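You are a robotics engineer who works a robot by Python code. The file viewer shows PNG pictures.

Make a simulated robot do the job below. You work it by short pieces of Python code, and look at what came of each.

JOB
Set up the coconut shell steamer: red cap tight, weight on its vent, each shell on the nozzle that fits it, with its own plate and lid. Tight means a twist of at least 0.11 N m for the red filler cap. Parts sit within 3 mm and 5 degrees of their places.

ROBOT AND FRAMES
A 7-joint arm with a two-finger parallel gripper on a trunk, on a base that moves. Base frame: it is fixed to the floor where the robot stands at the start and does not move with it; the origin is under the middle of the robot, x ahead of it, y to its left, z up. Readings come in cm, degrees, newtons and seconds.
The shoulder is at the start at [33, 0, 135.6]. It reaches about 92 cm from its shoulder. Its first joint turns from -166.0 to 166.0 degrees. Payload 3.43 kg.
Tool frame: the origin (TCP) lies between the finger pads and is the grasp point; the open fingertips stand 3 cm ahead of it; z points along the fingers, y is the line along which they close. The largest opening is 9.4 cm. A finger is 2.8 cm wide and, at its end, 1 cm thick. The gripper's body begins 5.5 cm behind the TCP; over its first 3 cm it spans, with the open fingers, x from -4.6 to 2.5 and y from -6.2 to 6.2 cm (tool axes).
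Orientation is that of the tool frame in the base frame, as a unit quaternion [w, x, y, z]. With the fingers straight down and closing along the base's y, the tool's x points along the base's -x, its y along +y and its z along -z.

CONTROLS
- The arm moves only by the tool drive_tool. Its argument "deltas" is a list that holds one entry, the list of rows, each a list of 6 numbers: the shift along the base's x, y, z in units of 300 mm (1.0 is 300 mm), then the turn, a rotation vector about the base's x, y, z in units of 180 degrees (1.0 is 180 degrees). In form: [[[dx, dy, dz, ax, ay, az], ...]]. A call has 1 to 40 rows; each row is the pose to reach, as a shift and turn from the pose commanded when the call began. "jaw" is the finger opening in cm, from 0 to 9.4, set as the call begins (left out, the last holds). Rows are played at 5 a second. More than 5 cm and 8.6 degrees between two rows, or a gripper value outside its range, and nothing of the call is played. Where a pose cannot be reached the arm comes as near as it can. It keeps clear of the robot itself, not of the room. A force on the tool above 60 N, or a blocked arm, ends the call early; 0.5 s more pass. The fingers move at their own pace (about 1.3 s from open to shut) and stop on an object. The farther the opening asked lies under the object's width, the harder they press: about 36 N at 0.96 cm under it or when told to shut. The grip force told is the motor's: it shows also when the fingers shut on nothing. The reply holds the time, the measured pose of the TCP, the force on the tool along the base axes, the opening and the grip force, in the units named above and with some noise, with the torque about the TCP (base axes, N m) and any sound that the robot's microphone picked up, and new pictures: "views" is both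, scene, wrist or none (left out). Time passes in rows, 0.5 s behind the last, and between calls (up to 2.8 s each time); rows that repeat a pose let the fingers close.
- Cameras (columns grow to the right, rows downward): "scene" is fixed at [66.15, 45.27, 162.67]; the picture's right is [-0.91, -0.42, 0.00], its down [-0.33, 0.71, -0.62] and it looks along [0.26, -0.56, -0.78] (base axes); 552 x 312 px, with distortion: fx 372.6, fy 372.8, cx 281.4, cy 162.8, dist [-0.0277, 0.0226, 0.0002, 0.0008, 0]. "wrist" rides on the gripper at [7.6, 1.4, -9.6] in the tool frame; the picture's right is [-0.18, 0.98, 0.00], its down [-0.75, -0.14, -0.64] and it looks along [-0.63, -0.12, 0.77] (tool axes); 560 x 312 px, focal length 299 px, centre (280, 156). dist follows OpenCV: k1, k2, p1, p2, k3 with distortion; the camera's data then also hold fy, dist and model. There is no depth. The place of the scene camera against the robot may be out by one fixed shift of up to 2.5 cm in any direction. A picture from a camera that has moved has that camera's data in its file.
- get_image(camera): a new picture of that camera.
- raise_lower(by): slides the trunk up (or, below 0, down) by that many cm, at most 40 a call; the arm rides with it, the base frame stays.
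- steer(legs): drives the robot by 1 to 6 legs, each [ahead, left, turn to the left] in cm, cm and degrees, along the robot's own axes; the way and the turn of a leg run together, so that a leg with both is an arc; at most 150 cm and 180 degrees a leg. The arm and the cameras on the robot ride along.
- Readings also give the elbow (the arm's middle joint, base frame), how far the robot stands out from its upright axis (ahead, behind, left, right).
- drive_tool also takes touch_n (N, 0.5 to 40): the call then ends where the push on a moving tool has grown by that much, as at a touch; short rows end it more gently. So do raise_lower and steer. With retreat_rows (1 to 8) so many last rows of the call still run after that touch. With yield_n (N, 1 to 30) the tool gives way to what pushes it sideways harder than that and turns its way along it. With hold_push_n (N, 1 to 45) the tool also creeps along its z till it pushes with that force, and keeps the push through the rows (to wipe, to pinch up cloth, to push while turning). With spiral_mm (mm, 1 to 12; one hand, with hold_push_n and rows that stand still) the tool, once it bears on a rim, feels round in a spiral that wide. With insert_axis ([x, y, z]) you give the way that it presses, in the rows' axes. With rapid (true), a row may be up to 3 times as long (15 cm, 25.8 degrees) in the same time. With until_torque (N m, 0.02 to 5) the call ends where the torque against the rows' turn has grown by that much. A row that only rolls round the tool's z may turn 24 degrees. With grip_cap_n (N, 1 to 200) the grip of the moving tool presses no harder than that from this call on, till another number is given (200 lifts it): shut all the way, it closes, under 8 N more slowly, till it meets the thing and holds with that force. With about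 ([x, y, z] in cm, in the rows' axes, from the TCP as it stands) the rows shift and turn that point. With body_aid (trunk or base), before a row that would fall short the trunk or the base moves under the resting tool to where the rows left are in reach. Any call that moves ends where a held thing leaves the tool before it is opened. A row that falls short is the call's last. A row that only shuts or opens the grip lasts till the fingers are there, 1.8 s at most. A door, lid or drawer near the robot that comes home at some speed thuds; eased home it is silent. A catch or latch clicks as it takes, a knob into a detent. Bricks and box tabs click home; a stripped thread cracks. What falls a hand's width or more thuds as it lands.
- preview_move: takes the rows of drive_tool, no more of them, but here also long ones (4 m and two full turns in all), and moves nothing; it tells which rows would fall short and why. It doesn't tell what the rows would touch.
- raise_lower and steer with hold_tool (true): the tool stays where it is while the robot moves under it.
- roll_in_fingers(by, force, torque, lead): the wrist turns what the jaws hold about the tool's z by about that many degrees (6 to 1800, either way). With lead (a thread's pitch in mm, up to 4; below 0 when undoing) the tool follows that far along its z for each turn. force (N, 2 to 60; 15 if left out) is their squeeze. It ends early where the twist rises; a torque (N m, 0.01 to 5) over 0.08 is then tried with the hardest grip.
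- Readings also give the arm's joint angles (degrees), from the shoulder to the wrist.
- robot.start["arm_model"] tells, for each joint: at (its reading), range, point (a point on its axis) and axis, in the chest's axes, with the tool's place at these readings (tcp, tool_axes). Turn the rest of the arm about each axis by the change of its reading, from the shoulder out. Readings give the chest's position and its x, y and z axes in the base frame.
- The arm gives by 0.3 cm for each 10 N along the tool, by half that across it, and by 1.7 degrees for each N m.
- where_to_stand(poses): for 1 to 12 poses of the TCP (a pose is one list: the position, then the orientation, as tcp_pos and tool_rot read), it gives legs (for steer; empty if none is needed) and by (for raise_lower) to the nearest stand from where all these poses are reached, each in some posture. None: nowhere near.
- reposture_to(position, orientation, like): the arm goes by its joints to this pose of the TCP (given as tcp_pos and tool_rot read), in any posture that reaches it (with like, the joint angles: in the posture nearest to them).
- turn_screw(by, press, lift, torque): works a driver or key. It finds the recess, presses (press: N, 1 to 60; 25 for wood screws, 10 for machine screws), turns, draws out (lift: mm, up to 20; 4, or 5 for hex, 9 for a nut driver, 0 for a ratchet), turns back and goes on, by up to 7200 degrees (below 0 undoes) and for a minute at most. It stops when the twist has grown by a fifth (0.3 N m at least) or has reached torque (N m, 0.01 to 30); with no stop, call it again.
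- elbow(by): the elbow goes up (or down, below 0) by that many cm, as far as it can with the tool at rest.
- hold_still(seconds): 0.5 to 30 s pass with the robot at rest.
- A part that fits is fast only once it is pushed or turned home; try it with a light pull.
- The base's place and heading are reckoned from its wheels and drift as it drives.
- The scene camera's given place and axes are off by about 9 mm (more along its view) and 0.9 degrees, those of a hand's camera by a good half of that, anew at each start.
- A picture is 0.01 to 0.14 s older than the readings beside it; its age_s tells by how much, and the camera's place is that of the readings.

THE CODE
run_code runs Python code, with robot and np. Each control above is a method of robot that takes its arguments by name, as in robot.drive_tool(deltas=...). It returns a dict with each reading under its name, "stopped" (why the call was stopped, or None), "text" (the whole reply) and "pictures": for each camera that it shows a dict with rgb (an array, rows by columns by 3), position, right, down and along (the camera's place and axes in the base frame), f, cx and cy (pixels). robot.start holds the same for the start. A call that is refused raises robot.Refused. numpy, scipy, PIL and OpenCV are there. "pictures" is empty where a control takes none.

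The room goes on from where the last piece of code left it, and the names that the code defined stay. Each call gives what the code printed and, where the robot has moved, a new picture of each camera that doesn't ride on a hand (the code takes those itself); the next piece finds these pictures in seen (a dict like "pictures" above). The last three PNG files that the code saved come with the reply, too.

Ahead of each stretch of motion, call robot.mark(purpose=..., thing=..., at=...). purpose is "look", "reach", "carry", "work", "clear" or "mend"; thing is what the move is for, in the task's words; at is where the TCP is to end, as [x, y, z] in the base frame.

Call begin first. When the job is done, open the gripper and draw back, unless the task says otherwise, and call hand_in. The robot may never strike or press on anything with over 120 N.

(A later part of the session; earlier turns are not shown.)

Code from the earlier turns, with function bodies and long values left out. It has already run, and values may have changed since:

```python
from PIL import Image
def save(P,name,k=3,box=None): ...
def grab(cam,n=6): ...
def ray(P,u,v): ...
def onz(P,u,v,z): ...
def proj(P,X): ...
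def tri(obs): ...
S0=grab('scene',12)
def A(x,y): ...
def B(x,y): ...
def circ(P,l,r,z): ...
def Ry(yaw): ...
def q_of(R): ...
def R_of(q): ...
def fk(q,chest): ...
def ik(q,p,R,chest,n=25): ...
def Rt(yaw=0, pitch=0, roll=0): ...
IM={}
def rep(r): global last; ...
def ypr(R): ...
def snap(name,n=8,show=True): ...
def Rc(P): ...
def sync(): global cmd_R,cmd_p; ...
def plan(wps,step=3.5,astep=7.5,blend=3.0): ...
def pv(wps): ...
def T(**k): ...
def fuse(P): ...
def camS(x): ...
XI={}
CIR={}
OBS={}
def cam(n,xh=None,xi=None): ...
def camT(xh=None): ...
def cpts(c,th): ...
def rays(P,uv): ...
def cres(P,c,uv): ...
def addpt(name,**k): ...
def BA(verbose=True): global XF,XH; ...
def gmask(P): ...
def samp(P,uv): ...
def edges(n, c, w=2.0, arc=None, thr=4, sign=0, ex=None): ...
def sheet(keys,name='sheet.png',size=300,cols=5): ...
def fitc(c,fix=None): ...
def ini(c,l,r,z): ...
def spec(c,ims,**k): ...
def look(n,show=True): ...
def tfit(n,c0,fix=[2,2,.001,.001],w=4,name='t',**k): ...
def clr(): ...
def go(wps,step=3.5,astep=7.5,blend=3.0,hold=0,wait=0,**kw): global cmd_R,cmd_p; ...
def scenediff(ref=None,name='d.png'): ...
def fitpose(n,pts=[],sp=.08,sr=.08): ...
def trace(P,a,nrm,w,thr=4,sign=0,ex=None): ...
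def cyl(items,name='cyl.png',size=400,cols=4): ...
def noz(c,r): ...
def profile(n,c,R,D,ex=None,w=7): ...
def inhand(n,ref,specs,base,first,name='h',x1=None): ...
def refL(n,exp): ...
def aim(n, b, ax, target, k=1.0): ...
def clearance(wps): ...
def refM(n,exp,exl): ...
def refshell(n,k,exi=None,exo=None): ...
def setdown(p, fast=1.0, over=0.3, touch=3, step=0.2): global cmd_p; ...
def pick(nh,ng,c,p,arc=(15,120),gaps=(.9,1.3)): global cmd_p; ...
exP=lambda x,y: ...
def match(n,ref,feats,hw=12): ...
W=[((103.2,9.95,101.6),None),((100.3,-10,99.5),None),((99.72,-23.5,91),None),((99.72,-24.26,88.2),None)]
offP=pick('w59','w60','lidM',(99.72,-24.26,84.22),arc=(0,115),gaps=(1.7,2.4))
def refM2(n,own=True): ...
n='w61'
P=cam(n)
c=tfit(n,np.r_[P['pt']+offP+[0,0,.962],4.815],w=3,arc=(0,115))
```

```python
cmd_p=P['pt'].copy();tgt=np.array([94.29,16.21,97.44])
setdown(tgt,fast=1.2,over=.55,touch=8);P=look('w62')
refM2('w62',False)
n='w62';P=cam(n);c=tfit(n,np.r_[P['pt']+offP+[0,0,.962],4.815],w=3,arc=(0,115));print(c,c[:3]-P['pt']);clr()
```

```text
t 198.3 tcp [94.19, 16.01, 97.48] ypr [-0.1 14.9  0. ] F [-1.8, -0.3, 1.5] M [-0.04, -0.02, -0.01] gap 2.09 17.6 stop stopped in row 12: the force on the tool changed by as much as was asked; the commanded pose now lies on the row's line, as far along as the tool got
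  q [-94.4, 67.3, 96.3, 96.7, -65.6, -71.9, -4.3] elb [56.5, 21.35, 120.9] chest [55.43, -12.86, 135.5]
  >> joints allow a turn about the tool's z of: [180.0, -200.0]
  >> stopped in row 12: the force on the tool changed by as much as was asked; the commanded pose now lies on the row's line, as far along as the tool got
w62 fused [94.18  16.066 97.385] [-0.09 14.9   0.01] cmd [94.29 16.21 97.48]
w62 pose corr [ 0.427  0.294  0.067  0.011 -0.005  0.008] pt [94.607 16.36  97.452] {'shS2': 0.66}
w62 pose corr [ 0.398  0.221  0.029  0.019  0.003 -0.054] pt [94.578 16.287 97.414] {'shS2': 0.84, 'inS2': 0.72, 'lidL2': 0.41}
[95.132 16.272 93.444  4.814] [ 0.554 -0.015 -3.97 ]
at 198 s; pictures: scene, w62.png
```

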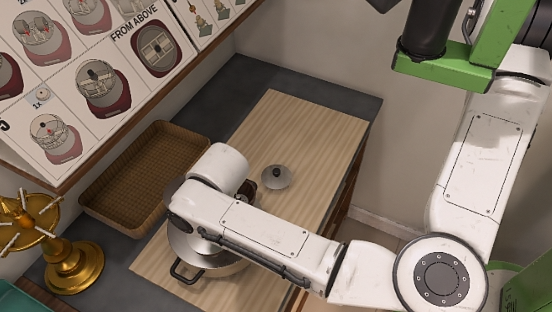

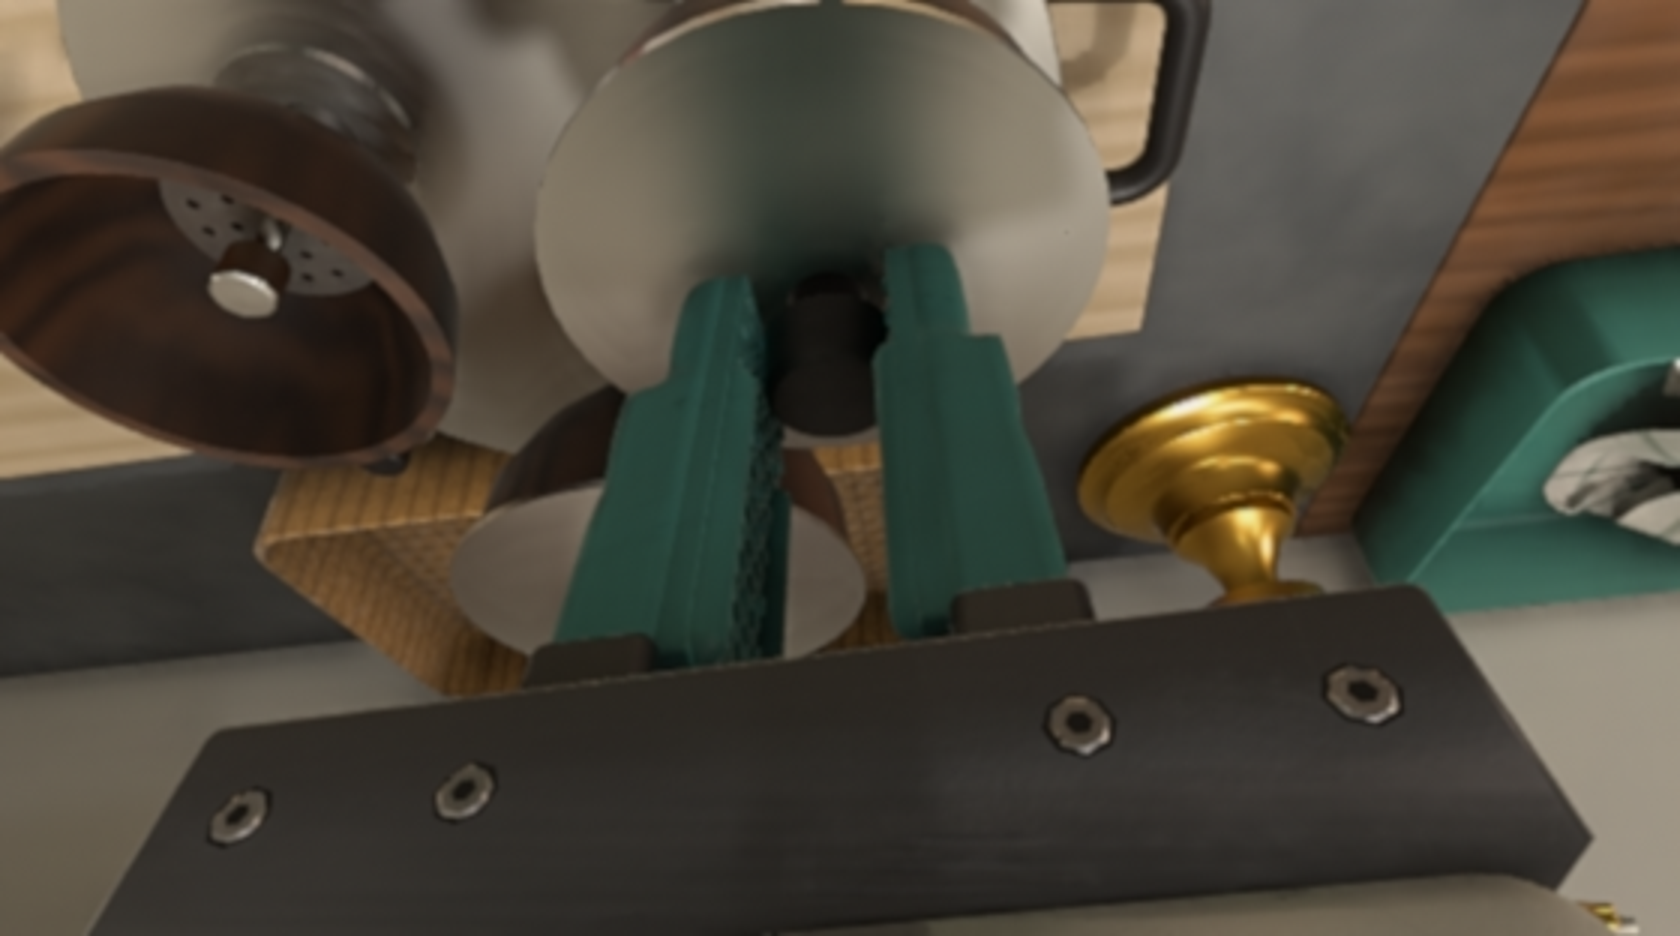

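```python
n='w62';OBS.pop((n,'shS2'));OBS.pop((n,'inS2'));XI[n]=XI['w61'].copy();edges(n,'lidL2',w=2.5,arc=(0,100))
pts=match(n,'w61',[(1130,283,79.16),(278,500,84)],hw=7);fitpose(n,pts,sp=.15)
edges(n,'inS2',w=1.5,thr=1.5,sign=1);fitpose(n,pts,sp=.15)
P=cam(n);c=tfit(n,np.r_[P['pt']+offP+[0,0,.962],4.815],w=3,arc=(0,115));print(c,c[:3]-P['pt']);clr();sheet([(n,c) for c in('inS2','lidL2')],size=550,cols=2)
```

```text
(1130, 283) [-0.78 -0.71] 0.002
    (278, 500) [-0.02 -1.81] 0.013
w62 pose corr [ 0.066  0.189  0.014 -0.042 -0.035  0.008] pt [94.246 16.255 97.399] {'lidL2': 0.08}
w62 pose corr [ 0.024  0.185  0.02  -0.025 -0.06   0.038] pt [94.204 16.251 97.405] {'lidL2': 0.11, 'inS2': 0.1}
[94.768 16.232 93.436  4.814] [ 0.563 -0.019 -3.97 ]
at 198 s; pictures: sheet.png
```

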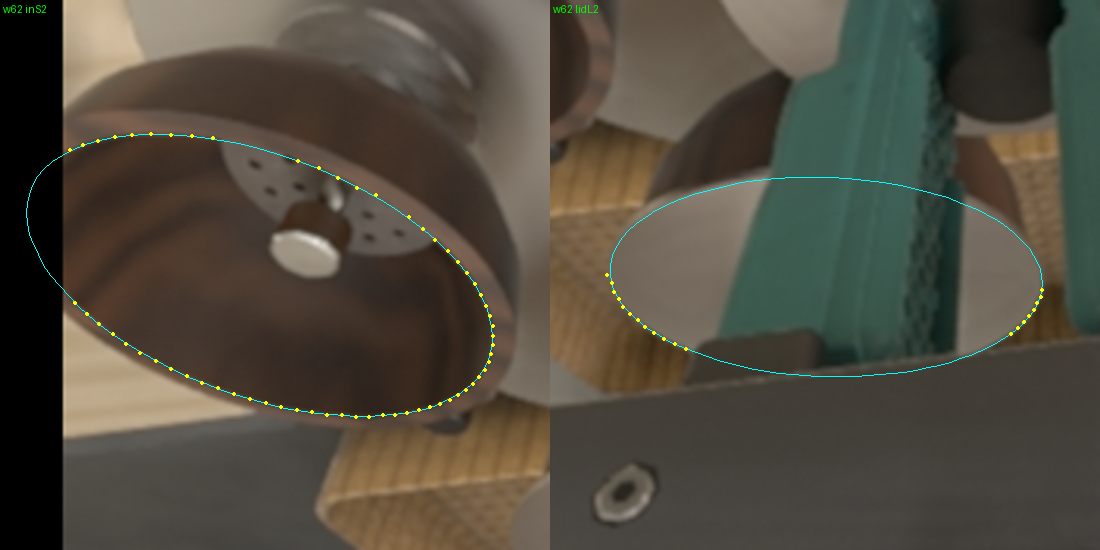

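```python
cmd_p=np.array([94.2,16.17,97.37])
robot.mark(purpose='reach',thing='small lid',at=[92.19,-11.66,84.3])
W=[((93.8,16.17,101.2),None),((92.3,-9.5,99),Rt(0,3)),((92.19,-11.66,88.2),Rt(0,0))];pv(W)
go(W,jaw=3.6,wait=3,blend=1.8,hold=1);P=look('w63')
print(tfit('w63',CIR['lidS'],w=4,arc=(0,110)),CIR['lidS'],len(OBS.get(('w63','t'),[])));clr()
```

```text
every row is in reach
t 202.5 tcp [92.12, -11.56, 88.25] ypr [-0.1  0.1 -0.2] F [-0.2, -0.4, -0.2] M [-0.04, 0.01, 0.0] gap 3.55 0.1 stop None
  q [-66.7, 55.5, 105.3, 103.4, -52.9, -85.2, -42.9] elb [70.46, 13.42, 113.83] chest [55.44, -12.86, 135.55]
  >> joints allow a turn about the tool's z of: [240.0, -180.0]
w63 fused [ 92.16  -11.552  88.209] [-0.19  0.16 -0.28] cmd [ 92.19 -11.66  88.2 ]
[ 92.249 -11.72   80.116   4.307] [ 92.189 -11.663  80.116   4.307] 28
at 202 s; pictures: scene, w63.png
```

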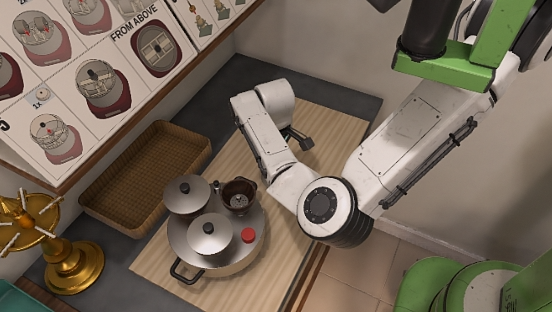

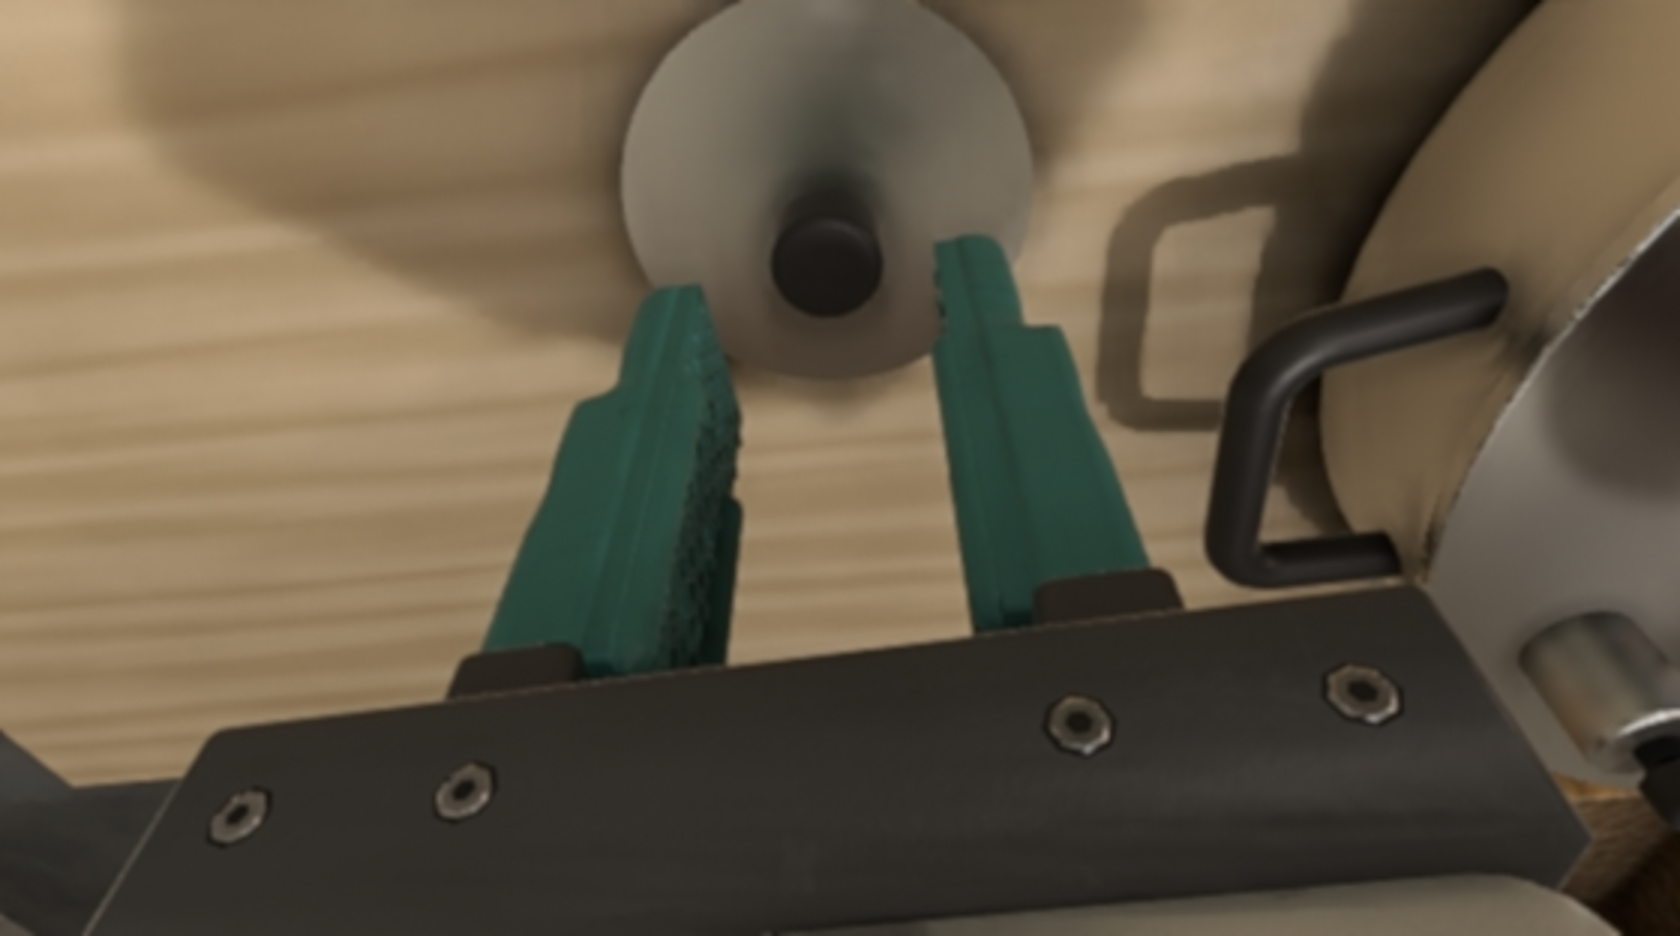

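```python
offP=pick('w63','w64','lidS',(92.19,-11.66,84.28),arc=(0,115),gaps=(1.7,2.4))
robot.mark(purpose='carry',thing='small lid',at=[94.35,4.7,97.0])
go([((92.3,-11.3,99.8),None),((94.35-offP[0],4.7-offP[1],99.4),None)],blend=4.5,step=3.2,hold=1);P=look('w65')
```

```text
w63 pose corr [-0.042  0.047 -0.019  0.009  0.004 -0.   ] pt [ 92.118 -11.505  88.19 ] {'lidS': 0.11}
t 203.4 tcp [92.31, -11.82, 84.42] ypr [-0.1  0.1 -0.2] F [-0.1, 1.2, -0.5] M [0.02, 0.02, 0.0] gap 3.55 0.1 stop None
  q [-66.1, 52.6, 107.2, 98.2, -50.2, -81.4, -40.8] elb [70.53, 12.29, 112.35] chest [55.44, -12.86, 135.55]
  >> joints allow a turn about the tool's z of: [240.0, -240.0]
t 205.0 tcp [92.3, -11.83, 84.44] ypr [-0.2  0.1 -0.2] F [0.3, 0.1, -0.4] M [0.0, 0.03, 0.02] gap 2.04 17.1 stop None
  q [-66.1, 52.6, 107.1, 98.2, -50.2, -81.5, -40.8] elb [70.53, 12.29, 112.35] chest [55.44, -12.86, 135.55]
  >> mean force: [-0.08, 0.21, -0.11]
  >> joints allow a turn about the tool's z of: [240.0, -240.0]
w64 fused [ 92.251 -11.875  84.381] [-0.21  0.12 -0.24] cmd [ 92.19 -11.66  84.28]
[ 92.146 -11.913  80.116   4.308] [-0.105 -0.038 -5.221] 28
t 207.8 tcp [94.4, 4.58, 99.44] ypr [-0.1  0.1 -0.2] F [-0.2, 0.0, -0.2] M [0.01, -0.01, -0.01] gap 2.04 17.3 stop None
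  q [-79.6, 68.0, 94.5, 101.7, -67.7, -90.1, -22.7] elb [65.36, 20.3, 121.2] chest [55.44, -12.86, 135.49]
  >> joints allow a turn about the tool's z of: [170.0, -160.0]
w65 fused [94.472  4.597 99.432] [-0.13  0.12 -0.27] cmd [94.455  4.738 99.4  ]
at 208 s; pictures: scene, a.png, w65.png
```

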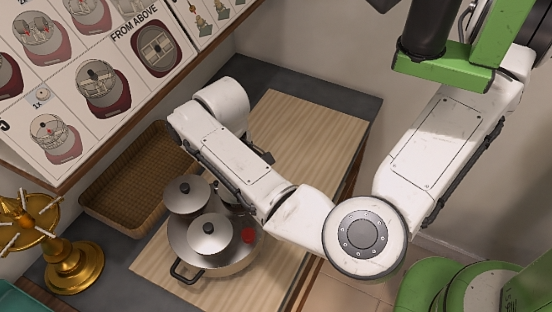

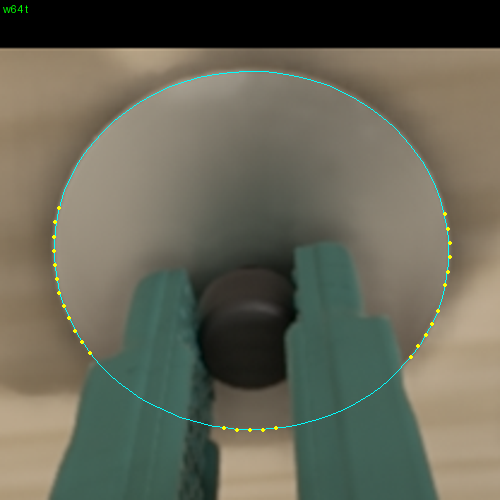

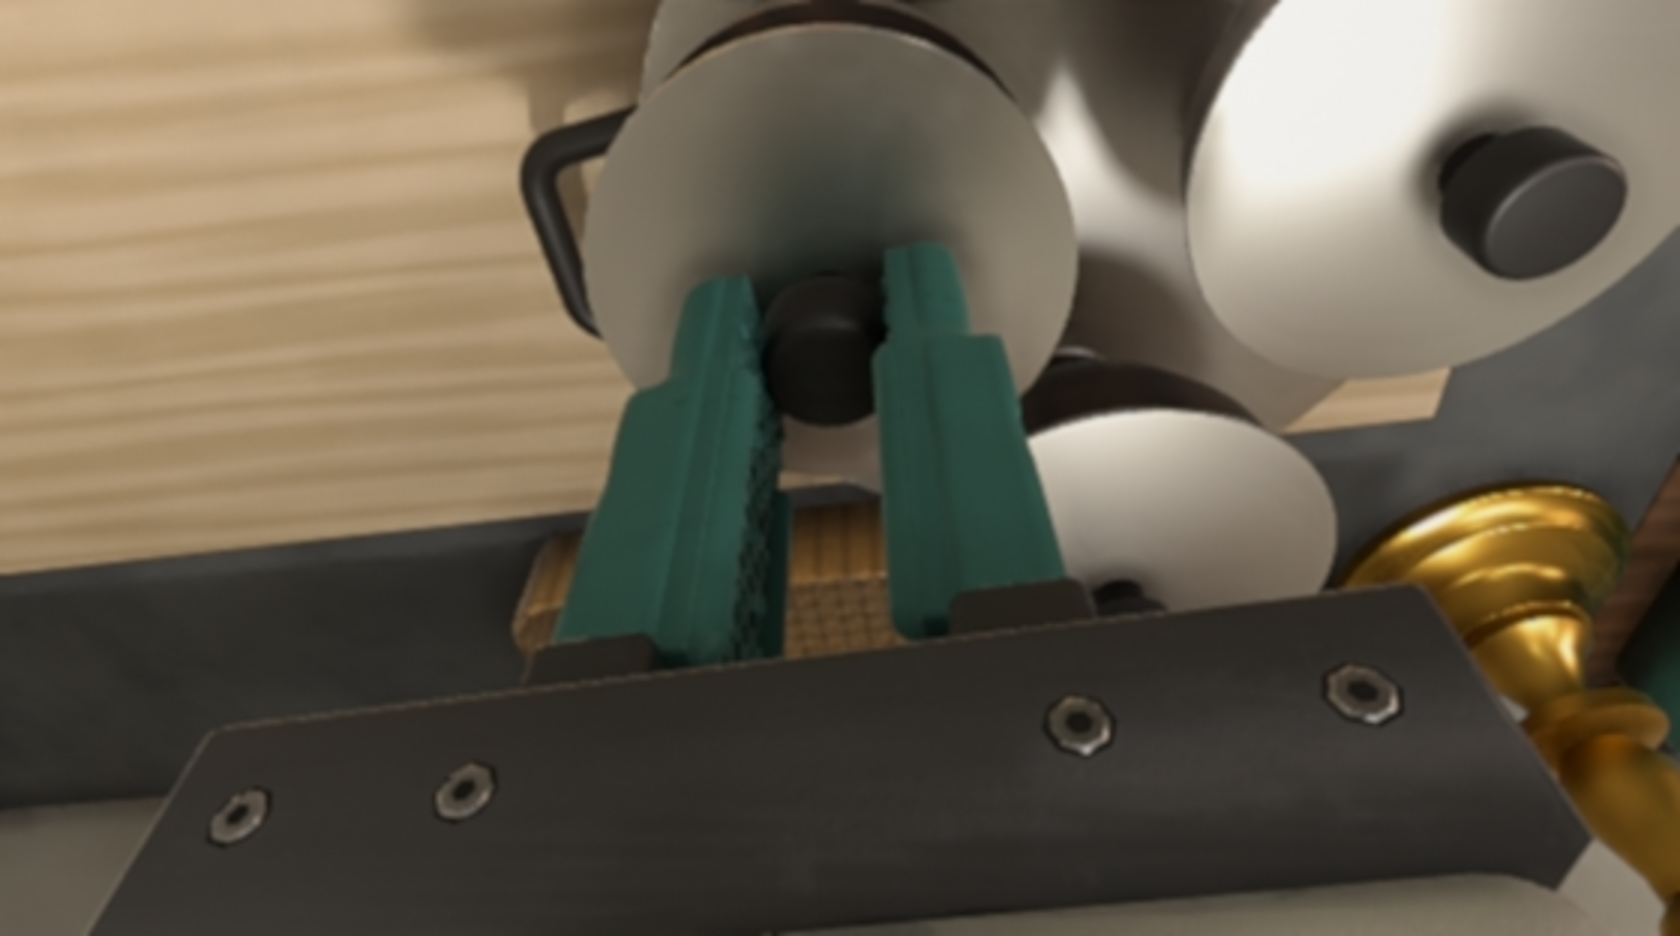

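```python
n='w65';FS=[(530,180,84.5),(1445,436,79.16),(505,640,84),(1560,515,79)]
pts=match(n,'w53',FS,hw=7);fitpose(n,pts,sp=.15)
edges(n,'shS2',w=2,arc=(135,165),sign=1,thr=5,ex=lambda x,y:y>65);fitpose(n,pts,sp=.15)
P=cam(n);c=tfit(n,np.r_[P['pt']+offP+[0,0,.956],4.308],w=3,arc=(0,115)).copy();print(c,c[:3]-P['pt'],offP)
print('S rim',tfit(n,CIR['shS2'],w=2,arc=(135,165),sign=1,thr=5,ex=lambda x,y:y>65))
CIR['lidM2']=np.array([94.79,16.22,93.45,4.815])
print('lid M',tfit(n,CIR['lidM2'],w=3,arc=(0,110),fix=[2,2,1,.001]));print('lid L',tfit(n,CIR['lidL2'],w=3));clr()
cyl([(n,[CIR['shS2'],CIR['lidM2'],CIR['lidL2']])],size=1200,cols=1)
```

```text
(530, 180) [-0.99  0.2 ] 0.003
    (1445, 436) [-0.9   0.31] 0.001
    (505, 640) [-0.87  0.8 ] 0.031
    (1560, 515) [-1.25  0.22] 0.022
w65 pose corr [-0.005  0.065 -0.021  0.08   0.018  0.043] pt [94.467  4.662 99.41 ] {}
w65 pose corr [0.024 0.082 0.    0.064 0.082 0.024] pt [94.496  4.679 99.432] {'shS2': 0.09}
[94.386  4.649 95.167  4.311] [-0.11  -0.03  -4.265] [-0.105 -0.038 -5.221]
S rim [94.348  4.699 92.7    4.1  ]
lid M [94.691 16.098 93.557  4.815]
lid L [104.356   9.939  93.92    5.3  ]
at 208 s; pictures: cyl.png
```

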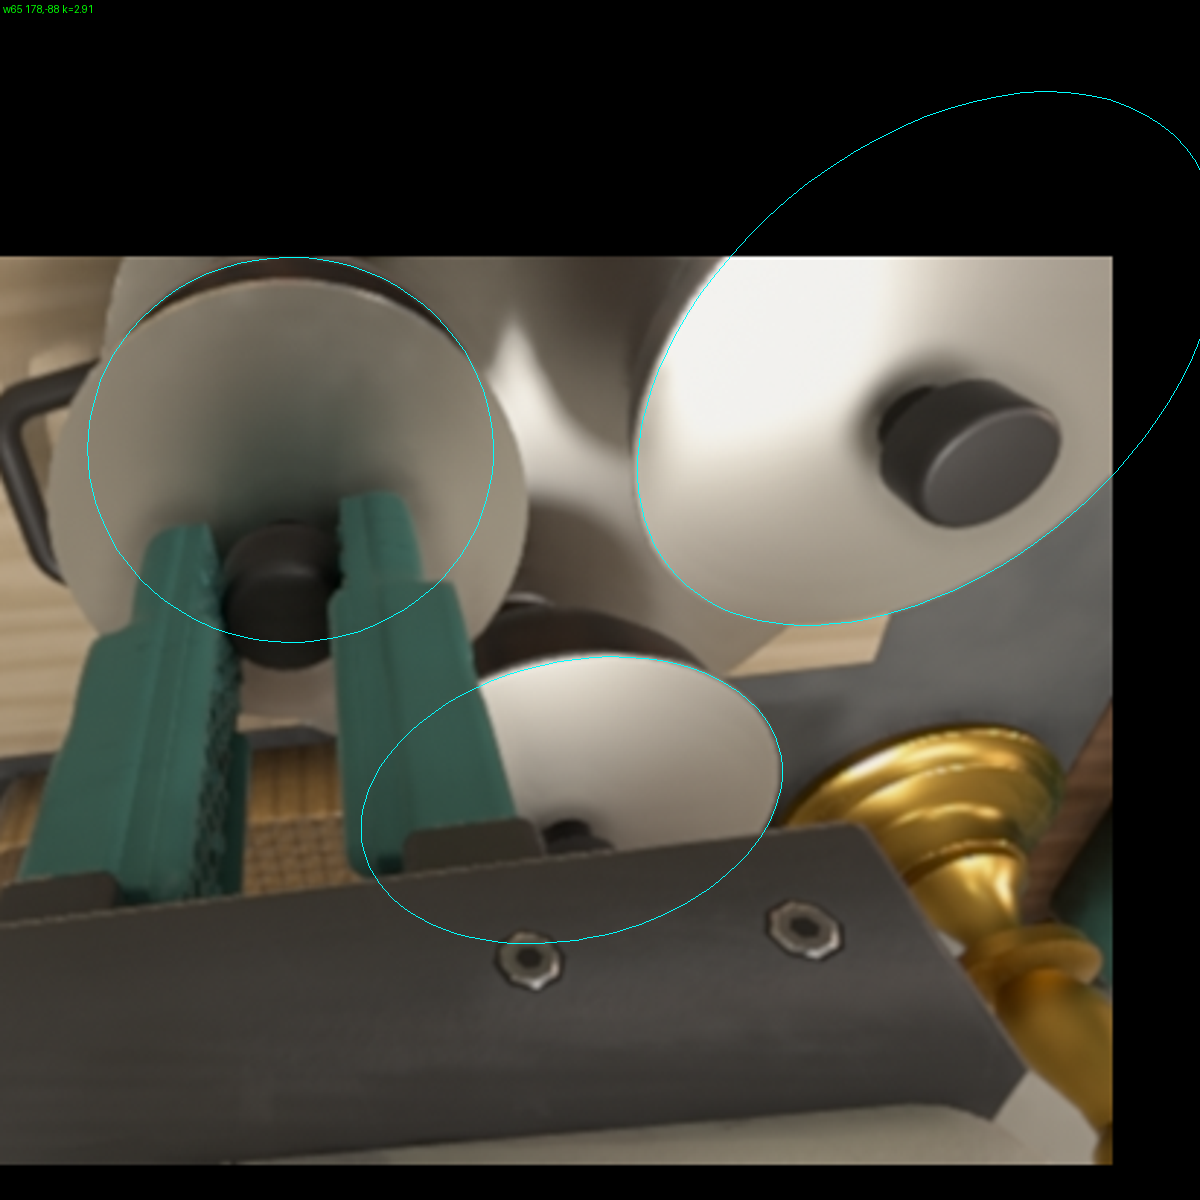

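```python
cmd_p=P['pt'].copy();tgt=np.array([94.45,4.73,92.70+.16+4.265])
setdown(tgt,fast=1.2,over=.55,touch=8);P=look('w66')
n='w66';XI[n]=XI['w65'].copy();pts=match(n,'w53',FS[:3],hw=7);fitpose(n,pts,sp=.15)
P=cam(n);c=tfit(n,np.r_[P['pt']+offP+[0,0,.956],4.308],w=3,arc=(0,115)).copy();print(c,c[:3]-P['pt'],tgt);clr()
```

```text
t 210.7 tcp [94.52, 4.64, 97.22] ypr [-0.2  0.1 -0.2] F [-0.3, 0.1, 1.0] M [0.01, -0.01, -0.01] gap 2.04 17.6 stop stopped in row 12: the force on the tool changed by as much as was asked; the commanded pose now lies on the row's line, as far along as the tool got
  q [-79.8, 66.2, 95.9, 100.0, -65.6, -88.5, -21.6] elb [64.98, 19.68, 119.87] chest [55.43, -12.86, 135.49]
  >> joints allow a turn about the tool's z of: [190.0, -170.0]
  >> stopped in row 12: the force on the tool changed by as much as was asked; the commanded pose now lies on the row's line, as far along as the tool got
w66 fused [94.553  4.72  97.227] [-0.2   0.13 -0.24] cmd [94.45  4.73 97.22]
    (530, 180) [0.48 0.66] 0.002
    (1445, 436) [-0.25  1.5 ] 0.33
    (505, 640) [0.66 0.21] 0.038
w66 pose corr [-0.075  0.092 -0.004 -0.022  0.04   0.076] pt [94.477  4.812 97.223] {}
[94.411  4.775 92.958  4.31 ] [-0.066 -0.037 -4.265] [94.45   4.73  97.125]
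at 211 s; pictures: scene, w66.png
```

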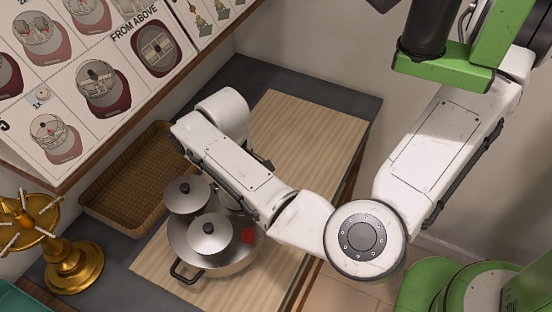

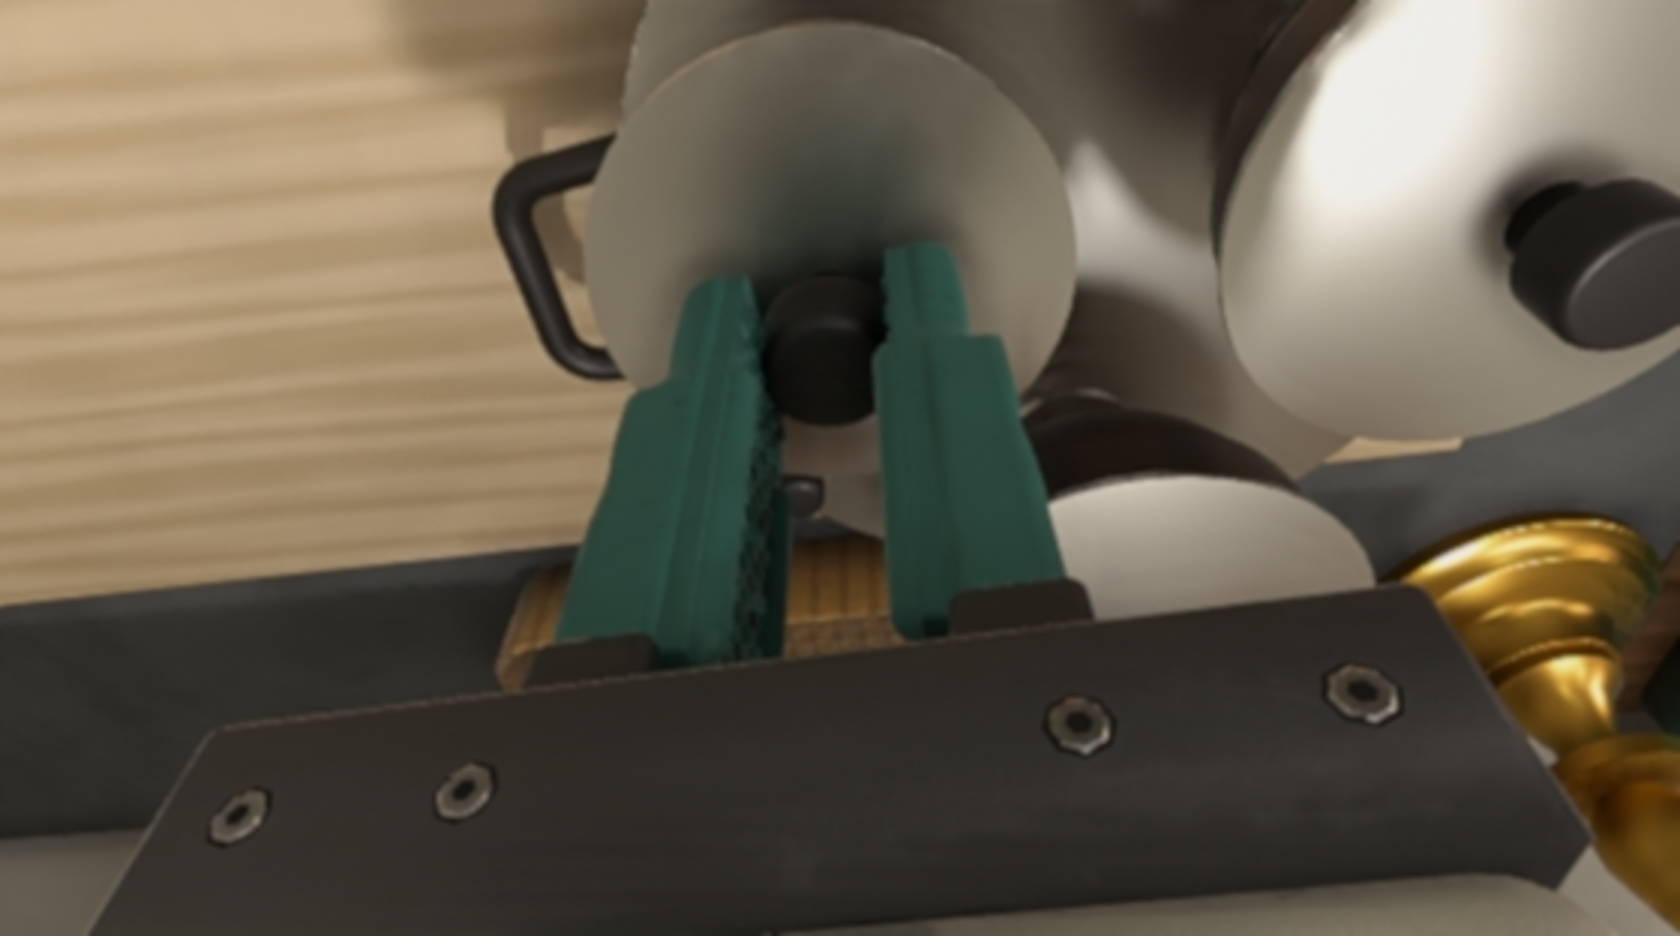

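```python
robot.mark(purpose='clear',thing='small lid',at=[83,1,107])
go([((94.45,4.73,102),None),((83,1,107),None)],jaw=9.4,wait=3,blend=2);P=look('w67')
SF=scenediff();IM['SF']=SF
CIR['lidS2']=np.array([94.37,4.72,92.9,4.308])
for c in('lidS2','lidM2','lidL2'): print(c,CIR[c],tfit('SF',CIR[c],w=1.5))
print('cap',tfit('SF',CIR['cap2'],w=1.5,arc=(0,90)),tfit('w67',CIR['cap2'],w=2.5,arc=(0,90)));print('lidS wrist',tfit('w67',CIR['lidS2'],w=2.5));clr()
d=np.clip(abs(S0['rgb'].astype(int)-SF['rgb'])*3,0,255).astype(np.uint8);Image.fromarray(d).resize((1104,624)).save('e.png')
```

```text
t 214.2 tcp [82.98, 0.78, 107.16] ypr [-0.1  0.2 -0.1] F [-0.1, 0.0, 0.7] M [0.02, 0.02, 0.0] gap 9.37 0.1 stop None
  q [-91.4, 73.1, 94.0, 128.4, -74.2, -97.1, -36.5] elb [58.29, 22.86, 124.45] chest [55.43, -12.86, 135.55]
  >> joints allow a turn about the tool's z of: [110.0, -140.0]
w67 fused [ 83.011   0.77  107.088] [-0.16  0.16 -0.16] cmd [ 83.   1. 107.]
lidS2 [94.37   4.72  92.9    4.308] [94.379  4.629 92.9    4.309]
lidM2 [94.79  16.22  93.45   4.815] [94.784 16.141 93.45   4.815]
lidL2 [104.44  10.02  93.92   5.3 ] [104.428   9.928  93.92    5.3  ]
cap [89.069 10.676 87.879  1.583] [89.086 10.572 87.879  1.583]
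lidS wrist [94.39   4.603 92.9    4.32 ]
at 214 s; pictures: scene, w67.png, d.png, e.png
```

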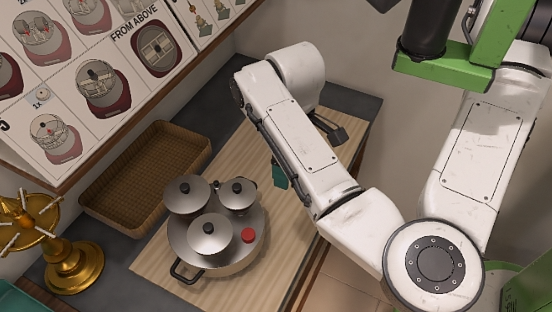

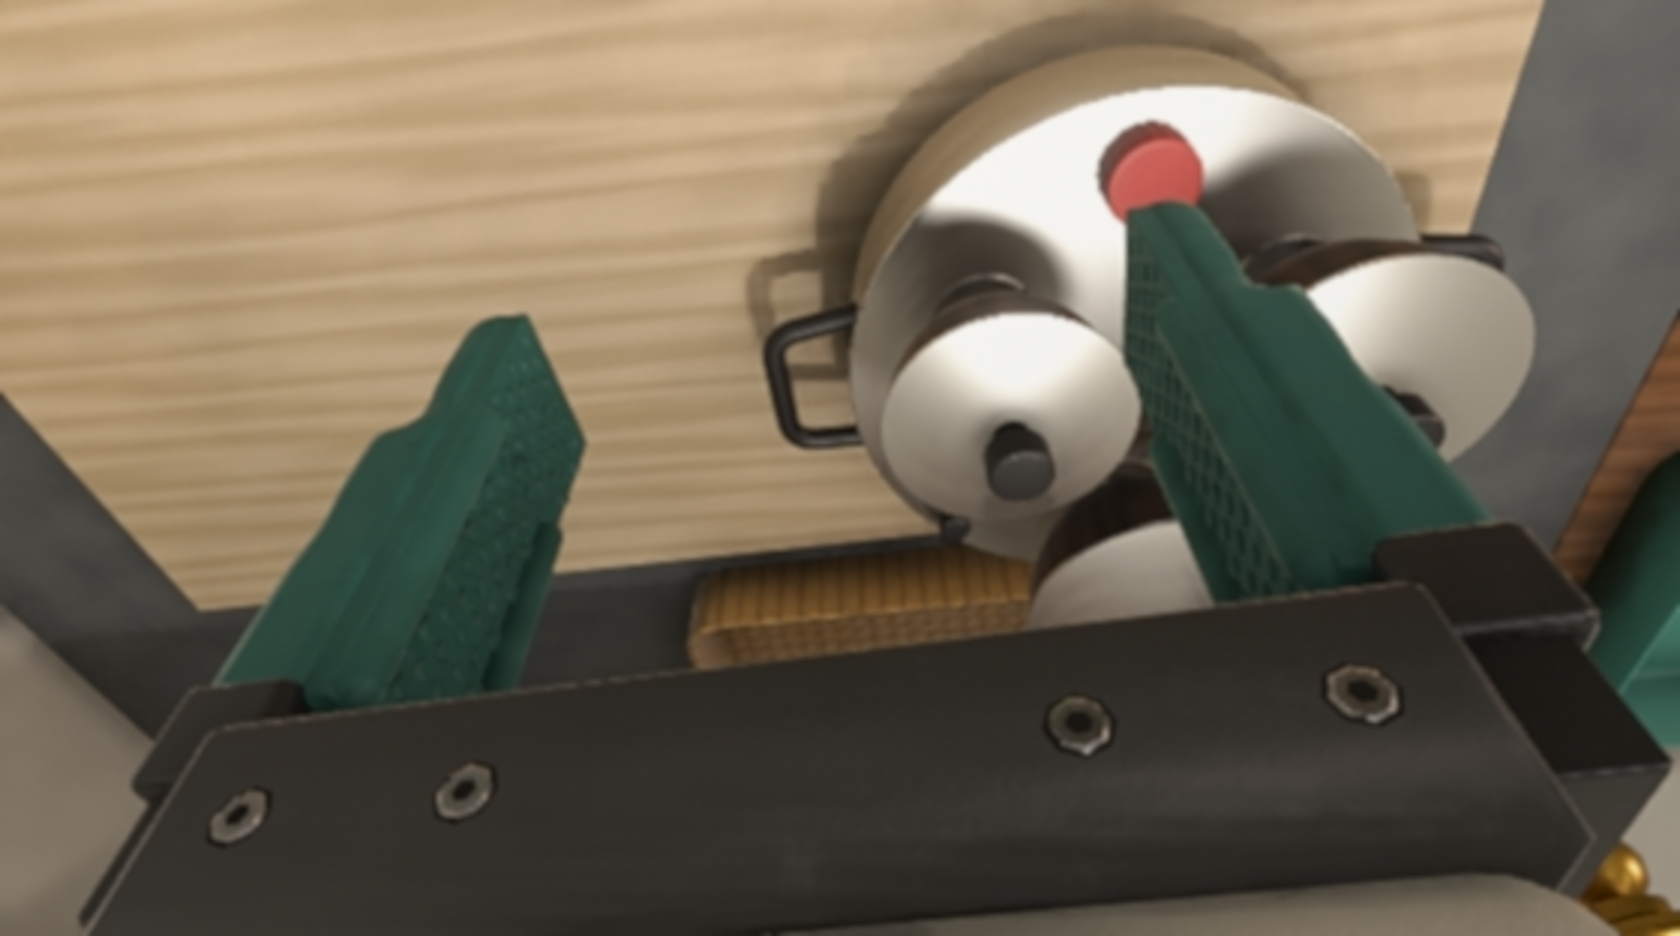

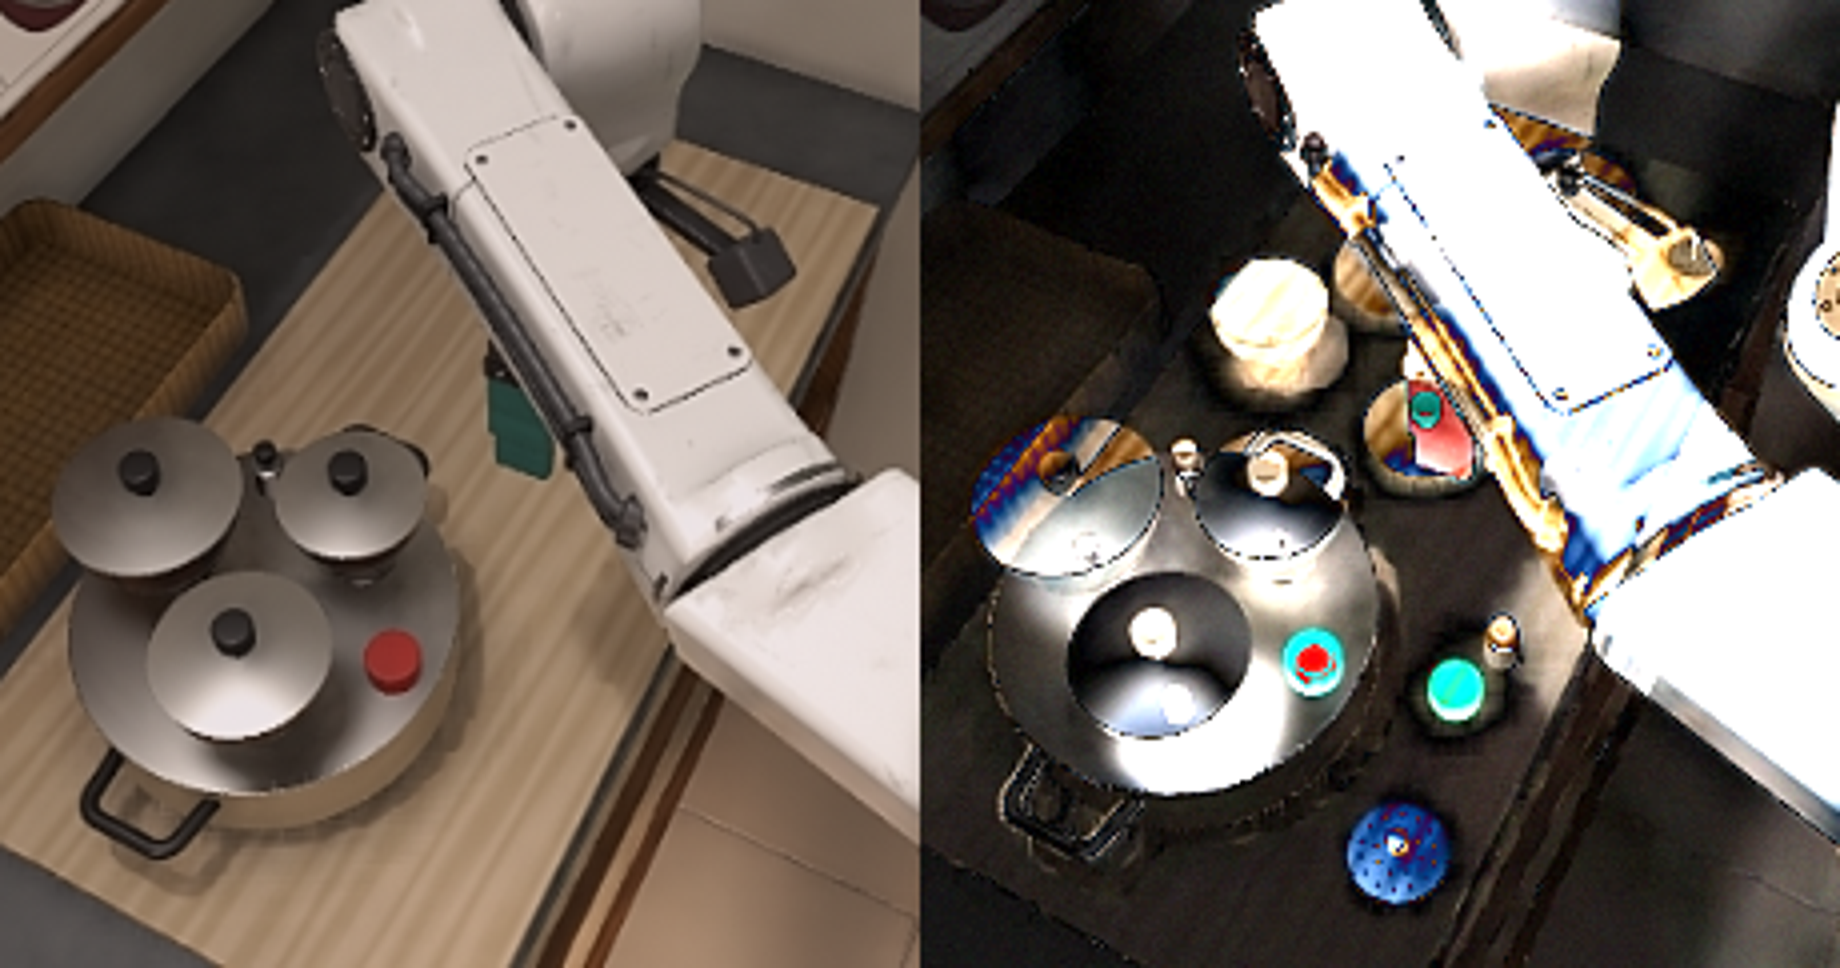

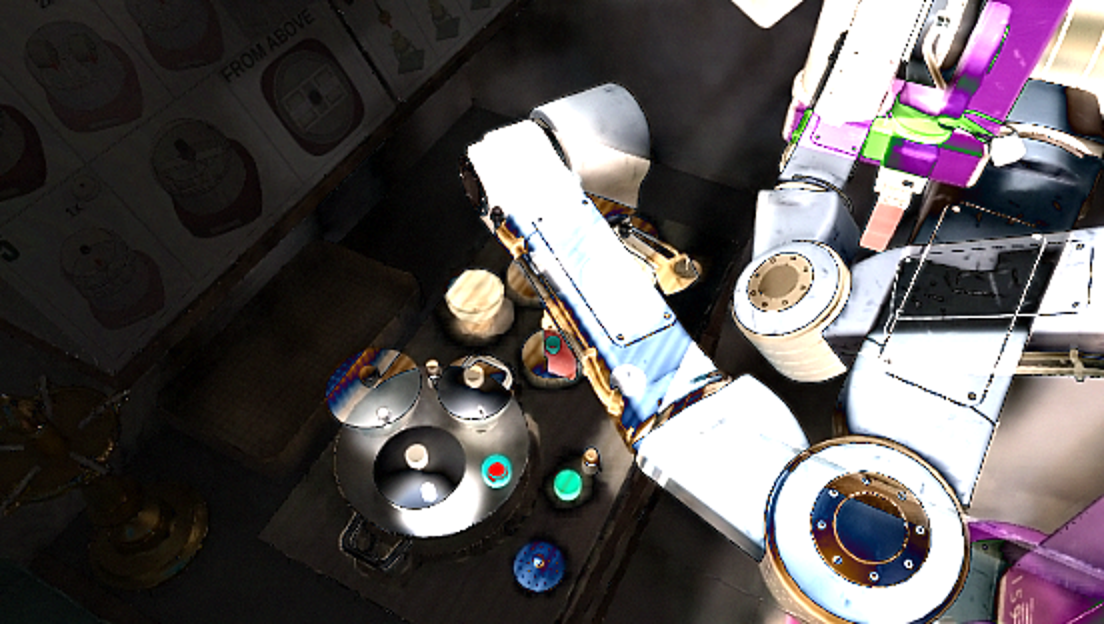

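Request:
hand_in()

```text
Handed in.
```

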